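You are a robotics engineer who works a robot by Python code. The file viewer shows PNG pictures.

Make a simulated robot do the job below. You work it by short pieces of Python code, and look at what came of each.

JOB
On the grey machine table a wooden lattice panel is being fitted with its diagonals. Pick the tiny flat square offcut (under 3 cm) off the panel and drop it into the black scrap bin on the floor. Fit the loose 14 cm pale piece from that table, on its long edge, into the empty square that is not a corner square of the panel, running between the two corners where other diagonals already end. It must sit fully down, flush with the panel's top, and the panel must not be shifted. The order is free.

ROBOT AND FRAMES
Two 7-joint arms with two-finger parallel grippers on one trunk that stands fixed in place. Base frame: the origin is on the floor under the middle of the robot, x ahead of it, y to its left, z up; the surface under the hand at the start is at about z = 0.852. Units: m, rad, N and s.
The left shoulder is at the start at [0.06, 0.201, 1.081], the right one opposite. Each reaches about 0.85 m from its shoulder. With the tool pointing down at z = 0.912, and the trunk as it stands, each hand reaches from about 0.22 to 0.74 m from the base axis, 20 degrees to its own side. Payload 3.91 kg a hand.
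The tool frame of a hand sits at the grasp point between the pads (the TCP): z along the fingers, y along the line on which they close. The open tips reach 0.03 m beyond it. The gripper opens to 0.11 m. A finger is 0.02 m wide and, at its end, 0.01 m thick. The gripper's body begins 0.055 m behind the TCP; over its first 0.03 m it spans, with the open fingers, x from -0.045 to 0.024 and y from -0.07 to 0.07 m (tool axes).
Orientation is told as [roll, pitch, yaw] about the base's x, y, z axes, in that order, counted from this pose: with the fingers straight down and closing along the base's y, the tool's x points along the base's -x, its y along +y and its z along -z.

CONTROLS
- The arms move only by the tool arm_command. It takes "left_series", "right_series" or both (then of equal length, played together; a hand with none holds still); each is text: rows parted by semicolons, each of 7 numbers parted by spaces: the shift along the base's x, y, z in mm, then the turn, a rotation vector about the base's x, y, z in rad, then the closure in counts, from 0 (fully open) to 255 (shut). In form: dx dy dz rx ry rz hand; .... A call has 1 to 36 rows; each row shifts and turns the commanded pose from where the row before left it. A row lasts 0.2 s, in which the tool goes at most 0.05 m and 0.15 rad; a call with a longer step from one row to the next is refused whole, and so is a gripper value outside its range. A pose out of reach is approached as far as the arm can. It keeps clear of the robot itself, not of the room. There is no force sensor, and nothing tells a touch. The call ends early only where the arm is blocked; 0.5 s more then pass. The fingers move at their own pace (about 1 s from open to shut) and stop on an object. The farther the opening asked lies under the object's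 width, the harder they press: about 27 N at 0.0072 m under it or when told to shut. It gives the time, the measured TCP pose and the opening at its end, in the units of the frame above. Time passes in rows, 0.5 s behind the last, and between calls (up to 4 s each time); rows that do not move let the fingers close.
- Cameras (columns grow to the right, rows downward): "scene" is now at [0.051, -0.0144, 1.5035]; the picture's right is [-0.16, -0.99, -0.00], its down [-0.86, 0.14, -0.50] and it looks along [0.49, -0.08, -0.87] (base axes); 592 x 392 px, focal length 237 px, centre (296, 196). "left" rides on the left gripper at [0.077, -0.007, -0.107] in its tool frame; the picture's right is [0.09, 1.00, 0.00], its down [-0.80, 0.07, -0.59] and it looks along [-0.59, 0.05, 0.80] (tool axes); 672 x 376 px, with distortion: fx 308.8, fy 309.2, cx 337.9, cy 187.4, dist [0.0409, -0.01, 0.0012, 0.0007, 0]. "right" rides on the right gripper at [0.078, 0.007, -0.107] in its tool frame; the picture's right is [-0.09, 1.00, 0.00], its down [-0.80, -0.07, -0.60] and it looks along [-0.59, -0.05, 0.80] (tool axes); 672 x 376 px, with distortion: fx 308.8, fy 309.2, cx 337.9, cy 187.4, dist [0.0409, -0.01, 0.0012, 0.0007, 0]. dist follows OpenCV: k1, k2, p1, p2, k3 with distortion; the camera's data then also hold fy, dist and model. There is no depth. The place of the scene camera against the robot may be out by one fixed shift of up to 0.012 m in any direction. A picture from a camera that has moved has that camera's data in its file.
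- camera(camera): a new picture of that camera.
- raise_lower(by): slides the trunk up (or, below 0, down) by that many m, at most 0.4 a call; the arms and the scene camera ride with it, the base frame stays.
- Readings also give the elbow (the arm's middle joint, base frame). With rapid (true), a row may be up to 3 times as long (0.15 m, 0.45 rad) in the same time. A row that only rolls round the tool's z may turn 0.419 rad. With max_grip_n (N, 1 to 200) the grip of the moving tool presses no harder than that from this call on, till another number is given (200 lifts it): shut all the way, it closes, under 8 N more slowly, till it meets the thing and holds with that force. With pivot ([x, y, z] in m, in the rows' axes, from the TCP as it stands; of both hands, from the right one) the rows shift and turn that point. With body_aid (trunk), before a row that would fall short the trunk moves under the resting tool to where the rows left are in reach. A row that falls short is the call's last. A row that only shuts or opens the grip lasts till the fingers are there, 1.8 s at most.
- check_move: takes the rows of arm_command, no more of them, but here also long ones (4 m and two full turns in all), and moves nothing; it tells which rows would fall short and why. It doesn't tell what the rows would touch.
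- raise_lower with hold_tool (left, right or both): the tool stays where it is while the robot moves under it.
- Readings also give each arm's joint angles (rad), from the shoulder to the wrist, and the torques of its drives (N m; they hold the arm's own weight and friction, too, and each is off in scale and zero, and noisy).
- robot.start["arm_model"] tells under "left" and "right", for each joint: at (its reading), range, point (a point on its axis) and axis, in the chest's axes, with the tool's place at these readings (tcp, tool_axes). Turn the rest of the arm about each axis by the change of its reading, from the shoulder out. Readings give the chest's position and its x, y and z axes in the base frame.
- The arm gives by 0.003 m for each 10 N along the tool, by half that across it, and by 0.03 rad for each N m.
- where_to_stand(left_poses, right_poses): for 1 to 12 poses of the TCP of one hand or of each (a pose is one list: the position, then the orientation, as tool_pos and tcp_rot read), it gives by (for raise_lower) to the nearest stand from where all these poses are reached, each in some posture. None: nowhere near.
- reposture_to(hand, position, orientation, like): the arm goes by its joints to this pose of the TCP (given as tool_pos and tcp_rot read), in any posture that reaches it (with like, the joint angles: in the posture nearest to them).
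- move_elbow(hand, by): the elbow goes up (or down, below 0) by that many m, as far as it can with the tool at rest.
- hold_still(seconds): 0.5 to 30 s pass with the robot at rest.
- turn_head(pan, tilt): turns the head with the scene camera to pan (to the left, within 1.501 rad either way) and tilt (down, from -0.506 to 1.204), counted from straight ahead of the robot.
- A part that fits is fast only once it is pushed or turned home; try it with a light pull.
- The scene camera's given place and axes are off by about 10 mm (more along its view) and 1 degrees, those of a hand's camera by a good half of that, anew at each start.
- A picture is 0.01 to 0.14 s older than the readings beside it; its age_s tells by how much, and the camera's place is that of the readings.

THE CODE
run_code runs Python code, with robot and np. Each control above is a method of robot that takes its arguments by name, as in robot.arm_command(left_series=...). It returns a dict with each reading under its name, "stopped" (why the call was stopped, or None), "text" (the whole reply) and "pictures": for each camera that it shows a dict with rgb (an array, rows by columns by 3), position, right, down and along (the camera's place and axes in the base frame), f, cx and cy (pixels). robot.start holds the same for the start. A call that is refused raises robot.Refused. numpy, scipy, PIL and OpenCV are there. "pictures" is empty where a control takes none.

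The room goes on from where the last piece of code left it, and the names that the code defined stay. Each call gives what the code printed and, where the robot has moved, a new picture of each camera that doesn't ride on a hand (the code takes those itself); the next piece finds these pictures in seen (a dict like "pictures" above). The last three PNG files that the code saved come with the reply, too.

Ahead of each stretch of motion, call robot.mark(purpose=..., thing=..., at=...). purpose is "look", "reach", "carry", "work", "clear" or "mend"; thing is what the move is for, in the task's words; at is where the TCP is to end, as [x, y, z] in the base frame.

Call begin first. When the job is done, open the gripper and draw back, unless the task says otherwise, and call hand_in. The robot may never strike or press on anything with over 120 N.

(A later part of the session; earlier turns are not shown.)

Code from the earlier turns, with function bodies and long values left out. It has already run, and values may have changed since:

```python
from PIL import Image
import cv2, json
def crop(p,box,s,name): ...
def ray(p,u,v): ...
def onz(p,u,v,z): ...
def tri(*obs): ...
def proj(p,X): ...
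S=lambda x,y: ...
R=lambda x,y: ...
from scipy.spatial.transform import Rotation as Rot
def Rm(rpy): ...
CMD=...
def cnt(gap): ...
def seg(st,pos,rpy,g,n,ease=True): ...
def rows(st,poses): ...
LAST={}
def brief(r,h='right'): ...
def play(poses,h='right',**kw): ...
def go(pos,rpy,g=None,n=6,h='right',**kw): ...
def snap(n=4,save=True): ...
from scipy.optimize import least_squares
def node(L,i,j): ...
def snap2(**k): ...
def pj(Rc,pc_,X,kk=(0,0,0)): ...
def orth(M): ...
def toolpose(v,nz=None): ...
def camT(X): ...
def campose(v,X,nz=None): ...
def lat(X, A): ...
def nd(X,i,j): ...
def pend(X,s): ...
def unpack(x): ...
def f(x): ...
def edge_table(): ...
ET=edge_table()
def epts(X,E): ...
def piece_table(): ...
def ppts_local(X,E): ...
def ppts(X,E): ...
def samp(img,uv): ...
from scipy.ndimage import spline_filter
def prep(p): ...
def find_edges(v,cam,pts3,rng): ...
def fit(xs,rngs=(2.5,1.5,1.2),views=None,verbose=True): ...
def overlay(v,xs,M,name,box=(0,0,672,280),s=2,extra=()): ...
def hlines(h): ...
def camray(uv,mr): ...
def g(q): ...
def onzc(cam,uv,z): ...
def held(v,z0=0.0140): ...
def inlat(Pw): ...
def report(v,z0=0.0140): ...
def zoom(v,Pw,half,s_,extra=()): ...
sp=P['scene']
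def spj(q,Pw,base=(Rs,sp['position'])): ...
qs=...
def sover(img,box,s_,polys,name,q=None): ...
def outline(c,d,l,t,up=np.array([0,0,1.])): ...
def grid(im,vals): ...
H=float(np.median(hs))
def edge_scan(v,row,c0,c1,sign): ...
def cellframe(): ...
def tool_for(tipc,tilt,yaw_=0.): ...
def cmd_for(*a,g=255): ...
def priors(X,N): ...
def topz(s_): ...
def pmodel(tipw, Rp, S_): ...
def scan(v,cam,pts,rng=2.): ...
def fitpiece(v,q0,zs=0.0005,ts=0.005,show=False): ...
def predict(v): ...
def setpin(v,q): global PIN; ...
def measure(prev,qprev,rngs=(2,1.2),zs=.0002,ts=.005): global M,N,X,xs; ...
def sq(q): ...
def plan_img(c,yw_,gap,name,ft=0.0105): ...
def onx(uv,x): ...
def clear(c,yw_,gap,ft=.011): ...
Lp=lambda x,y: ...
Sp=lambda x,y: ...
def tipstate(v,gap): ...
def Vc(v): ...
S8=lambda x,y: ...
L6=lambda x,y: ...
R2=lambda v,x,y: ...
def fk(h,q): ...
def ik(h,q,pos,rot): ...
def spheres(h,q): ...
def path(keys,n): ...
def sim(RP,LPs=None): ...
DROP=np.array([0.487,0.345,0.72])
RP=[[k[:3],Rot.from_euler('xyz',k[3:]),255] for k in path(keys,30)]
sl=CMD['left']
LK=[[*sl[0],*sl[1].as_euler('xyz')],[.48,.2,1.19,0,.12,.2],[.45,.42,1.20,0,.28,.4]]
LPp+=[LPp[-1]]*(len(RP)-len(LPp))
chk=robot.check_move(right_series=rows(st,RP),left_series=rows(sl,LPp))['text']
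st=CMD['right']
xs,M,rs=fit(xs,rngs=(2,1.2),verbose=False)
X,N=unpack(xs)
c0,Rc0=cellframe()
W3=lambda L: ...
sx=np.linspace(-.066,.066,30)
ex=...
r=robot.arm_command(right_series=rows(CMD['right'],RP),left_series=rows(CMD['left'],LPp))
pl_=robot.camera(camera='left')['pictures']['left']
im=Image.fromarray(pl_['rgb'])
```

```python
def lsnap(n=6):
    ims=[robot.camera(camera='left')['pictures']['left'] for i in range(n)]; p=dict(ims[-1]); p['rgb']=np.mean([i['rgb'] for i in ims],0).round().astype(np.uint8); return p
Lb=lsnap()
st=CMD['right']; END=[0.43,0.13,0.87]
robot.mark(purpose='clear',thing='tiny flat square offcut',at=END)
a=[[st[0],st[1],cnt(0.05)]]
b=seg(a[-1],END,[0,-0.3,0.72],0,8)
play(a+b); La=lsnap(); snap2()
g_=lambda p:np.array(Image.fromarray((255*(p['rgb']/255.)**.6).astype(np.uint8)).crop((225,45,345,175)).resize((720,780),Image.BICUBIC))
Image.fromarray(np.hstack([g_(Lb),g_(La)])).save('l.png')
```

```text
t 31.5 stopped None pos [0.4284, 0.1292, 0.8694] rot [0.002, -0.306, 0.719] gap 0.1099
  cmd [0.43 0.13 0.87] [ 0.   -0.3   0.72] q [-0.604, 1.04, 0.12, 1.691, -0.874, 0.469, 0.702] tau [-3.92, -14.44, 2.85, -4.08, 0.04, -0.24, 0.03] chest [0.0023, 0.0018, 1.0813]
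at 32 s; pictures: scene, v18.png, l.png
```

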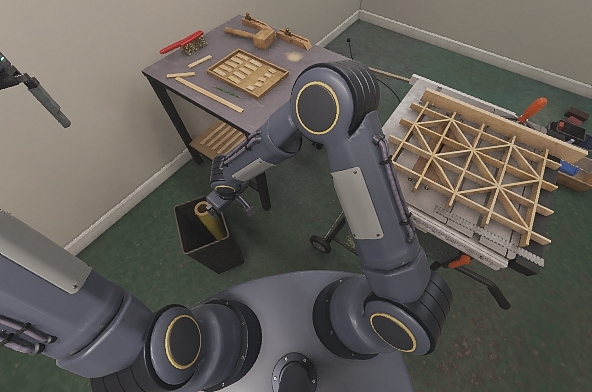

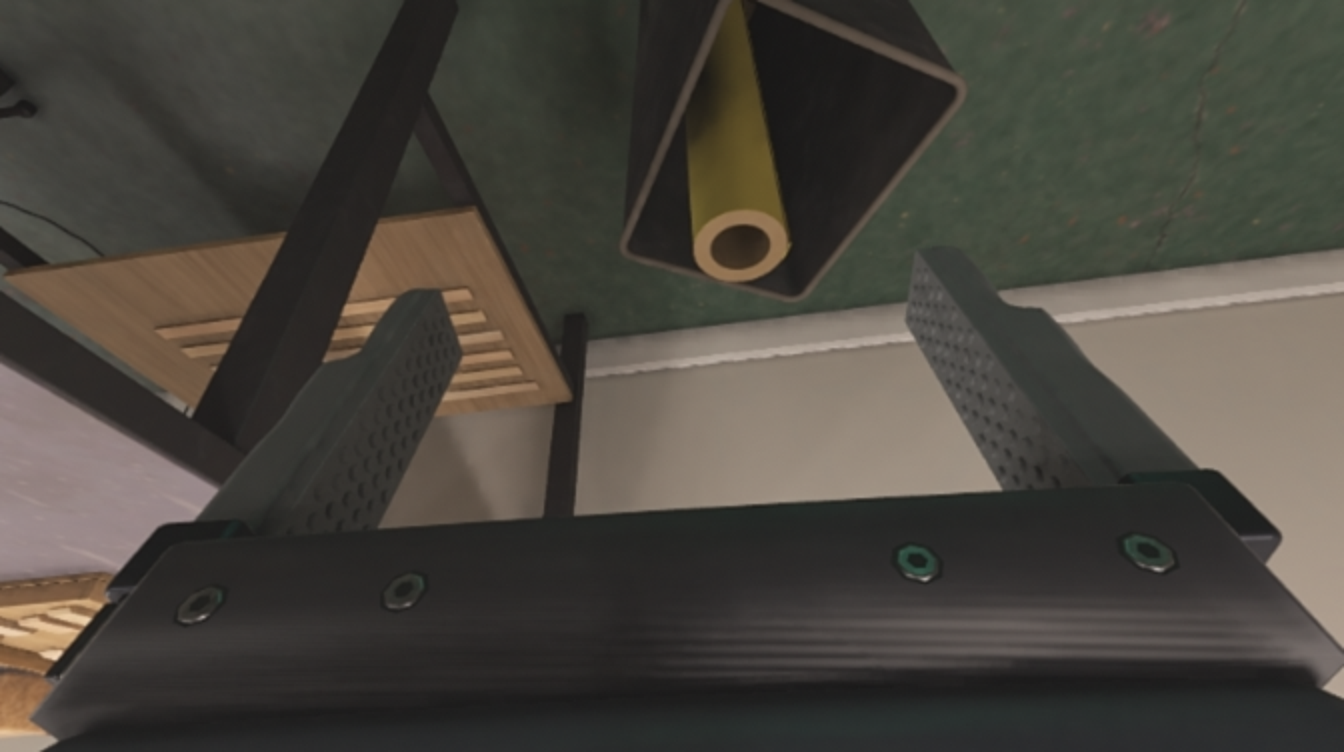

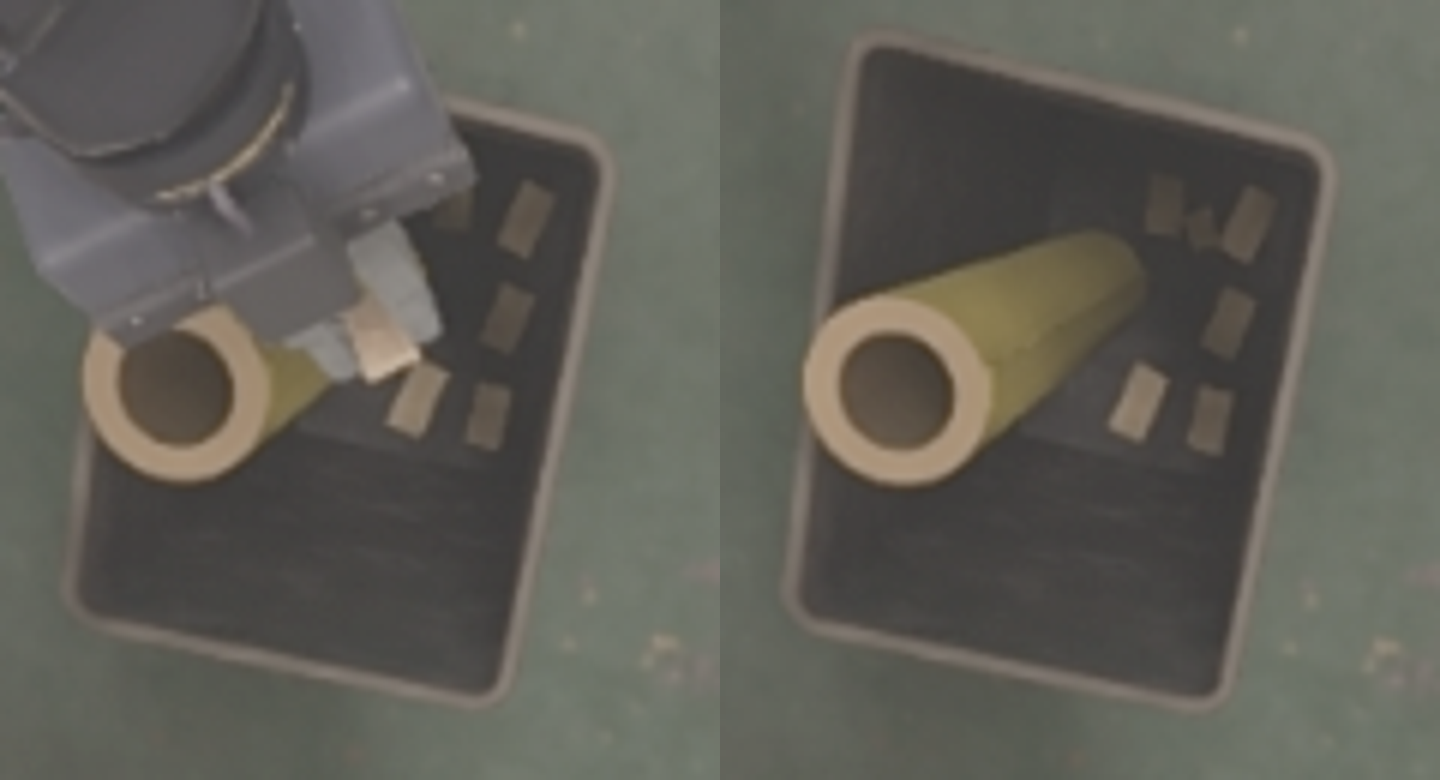

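```python
ims=[robot.camera(camera='scene')['pictures']['scene'] for i in range(8)]
SC=dict(ims[-1]); SC['rgb']=np.mean([i['rgb'] for i in ims],0).round().astype(np.uint8)
ssp2=np.stack([spline_filter(SC['rgb'][...,c].astype(float),3) for c in range(3)],-1)
base=(orth(np.stack([SC['right'],SC['down'],SC['along']],1)),SC['position']); q2=qs.copy(); Cc=epts(X,ET[ET[:,5]==1])
for it in range(4):
    a=spj(q2,Cc[2],base); t=spj(q2,Cc[1],base)-spj(q2,Cc[0],base); t/=np.linalg.norm(t,axis=1)[:,None]; n=np.stack([-t[:,1],t[:,0]],1); ss=np.arange(-1.5,1.51,.05)
    pr=samp(ssp2,a[:,None,None]+ss[None,:,None,None]*n[:,None,None]+np.array([-1,0,1])[None,None,:,None]*t[:,None,None]).mean(2)[...,:2].mean(-1)
    k=pr.argmax(1); ok=(k>0)&(k<len(ss)-1)&(pr.max(1)>170); m=a+ss[k][:,None]*n
    q2=least_squares(lambda q:np.concatenate([np.sum((spj(q,Cc[2][ok],base)-m[ok])*n[ok],1)/.2,q[:3]/.01,q[3:]/.02]),q2,x_scale=.001,loss='soft_l1').x
out=[]
for a_ in np.arange(-.055,.06,.01):
    z_=np.arange(-.012,.012,.0002); g_=c0+(a_+np.array([-.003,0,.003]))[None,:,None]*Rc0[:,0]+z_[:,None,None]*np.array([0,0,1.])
    pr=samp(ssp2,spj(q2,g_.reshape(-1,3),base).reshape(len(z_),3,2)).mean(1)[:,:2].mean(1); out.append((round(a_*1000),round(float(z_[pr.argmax()]*1000),1)))
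print('top of piece vs panel top, mm',out)
# panel against the table: shift of panel patches minus shift of table patches
A=cv2.cvtColor(sp['rgb'],cv2.COLOR_RGB2GRAY).astype(np.float32); B=cv2.cvtColor(SC['rgb'],cv2.COLOR_RGB2GRAY).astype(np.float32)
for nm,(x0,y0,x1,y1) in dict(panel_l=(410,110,450,140),panel_r=(490,160,530,200),fence=(440,88,500,112),clamp=(515,92,552,125),rail=(420,212,470,238),back_rail=(405,70,440,90)).items():
    w=np.eye(2,3,dtype=np.float32); w[:,2]=(x0,y0)
    _,w=cv2.findTransformECC(A[y0:y1,x0:x1],B,w,cv2.MOTION_TRANSLATION,(3,100,1e-6),None,1); print(nm,w[:,2]-(x0,y0))
Image.fromarray(np.hstack([np.array(Image.fromarray(p['rgb']).crop((385,80,565,250)).resize((720,680),Image.BICUBIC)) for p in(sp,SC)])).save('a.png')
```

```text
top of piece vs panel top, mm [(-55, 0.4), (-45, 0.2), (-35, 0.0), (-25, -0.2), (-15, 0.4), (-5, 0.2), (5, 0.2), (15, 0.6), (25, -0.8), (35, -2.0), (45, -3.4), (55, -5.4)]
panel_l [0.3957 0.3196]
panel_r [0.1805 0.4765]
fence [-1.0417  0.0448]
clamp [-0.0759  0.5219]
rail [0.093  0.1599]
back_rail [0.2105 0.4033]
at 32 s; pictures: a.png
```

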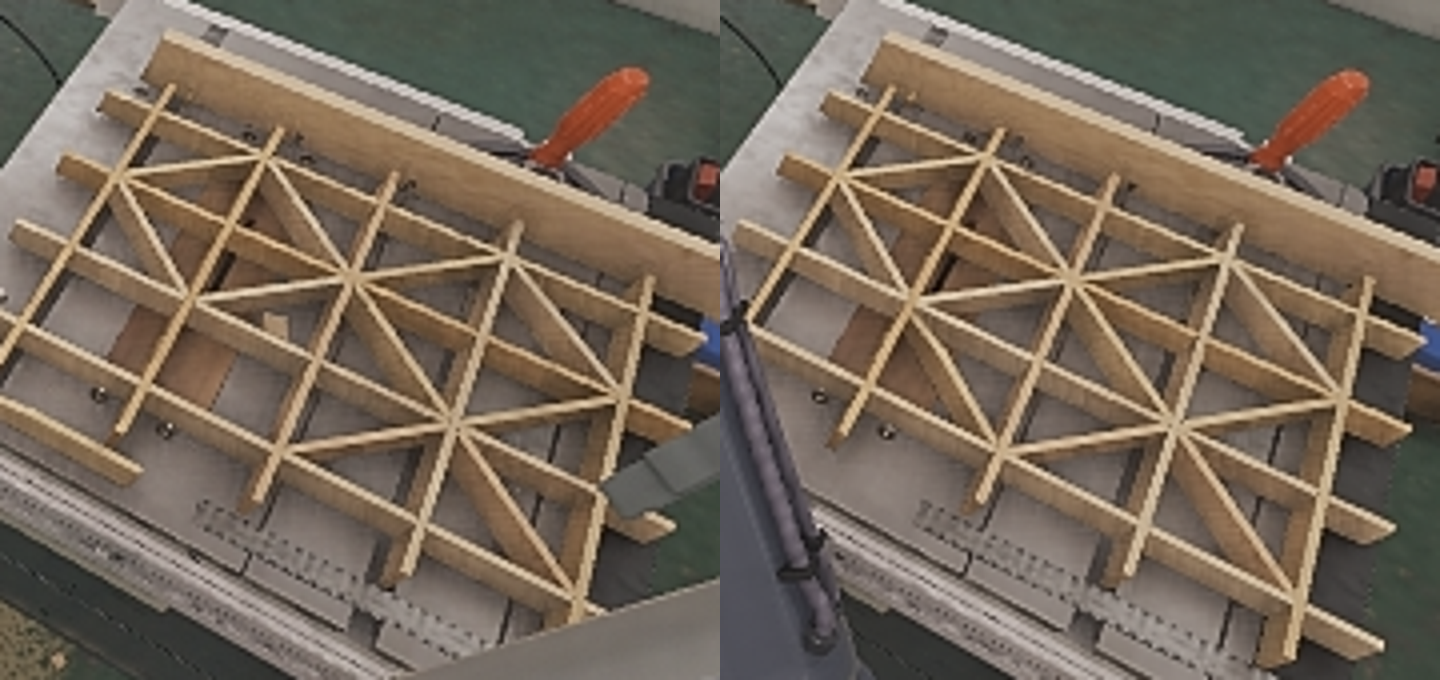

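Request:
hand_in()

```text
Handed in.
```

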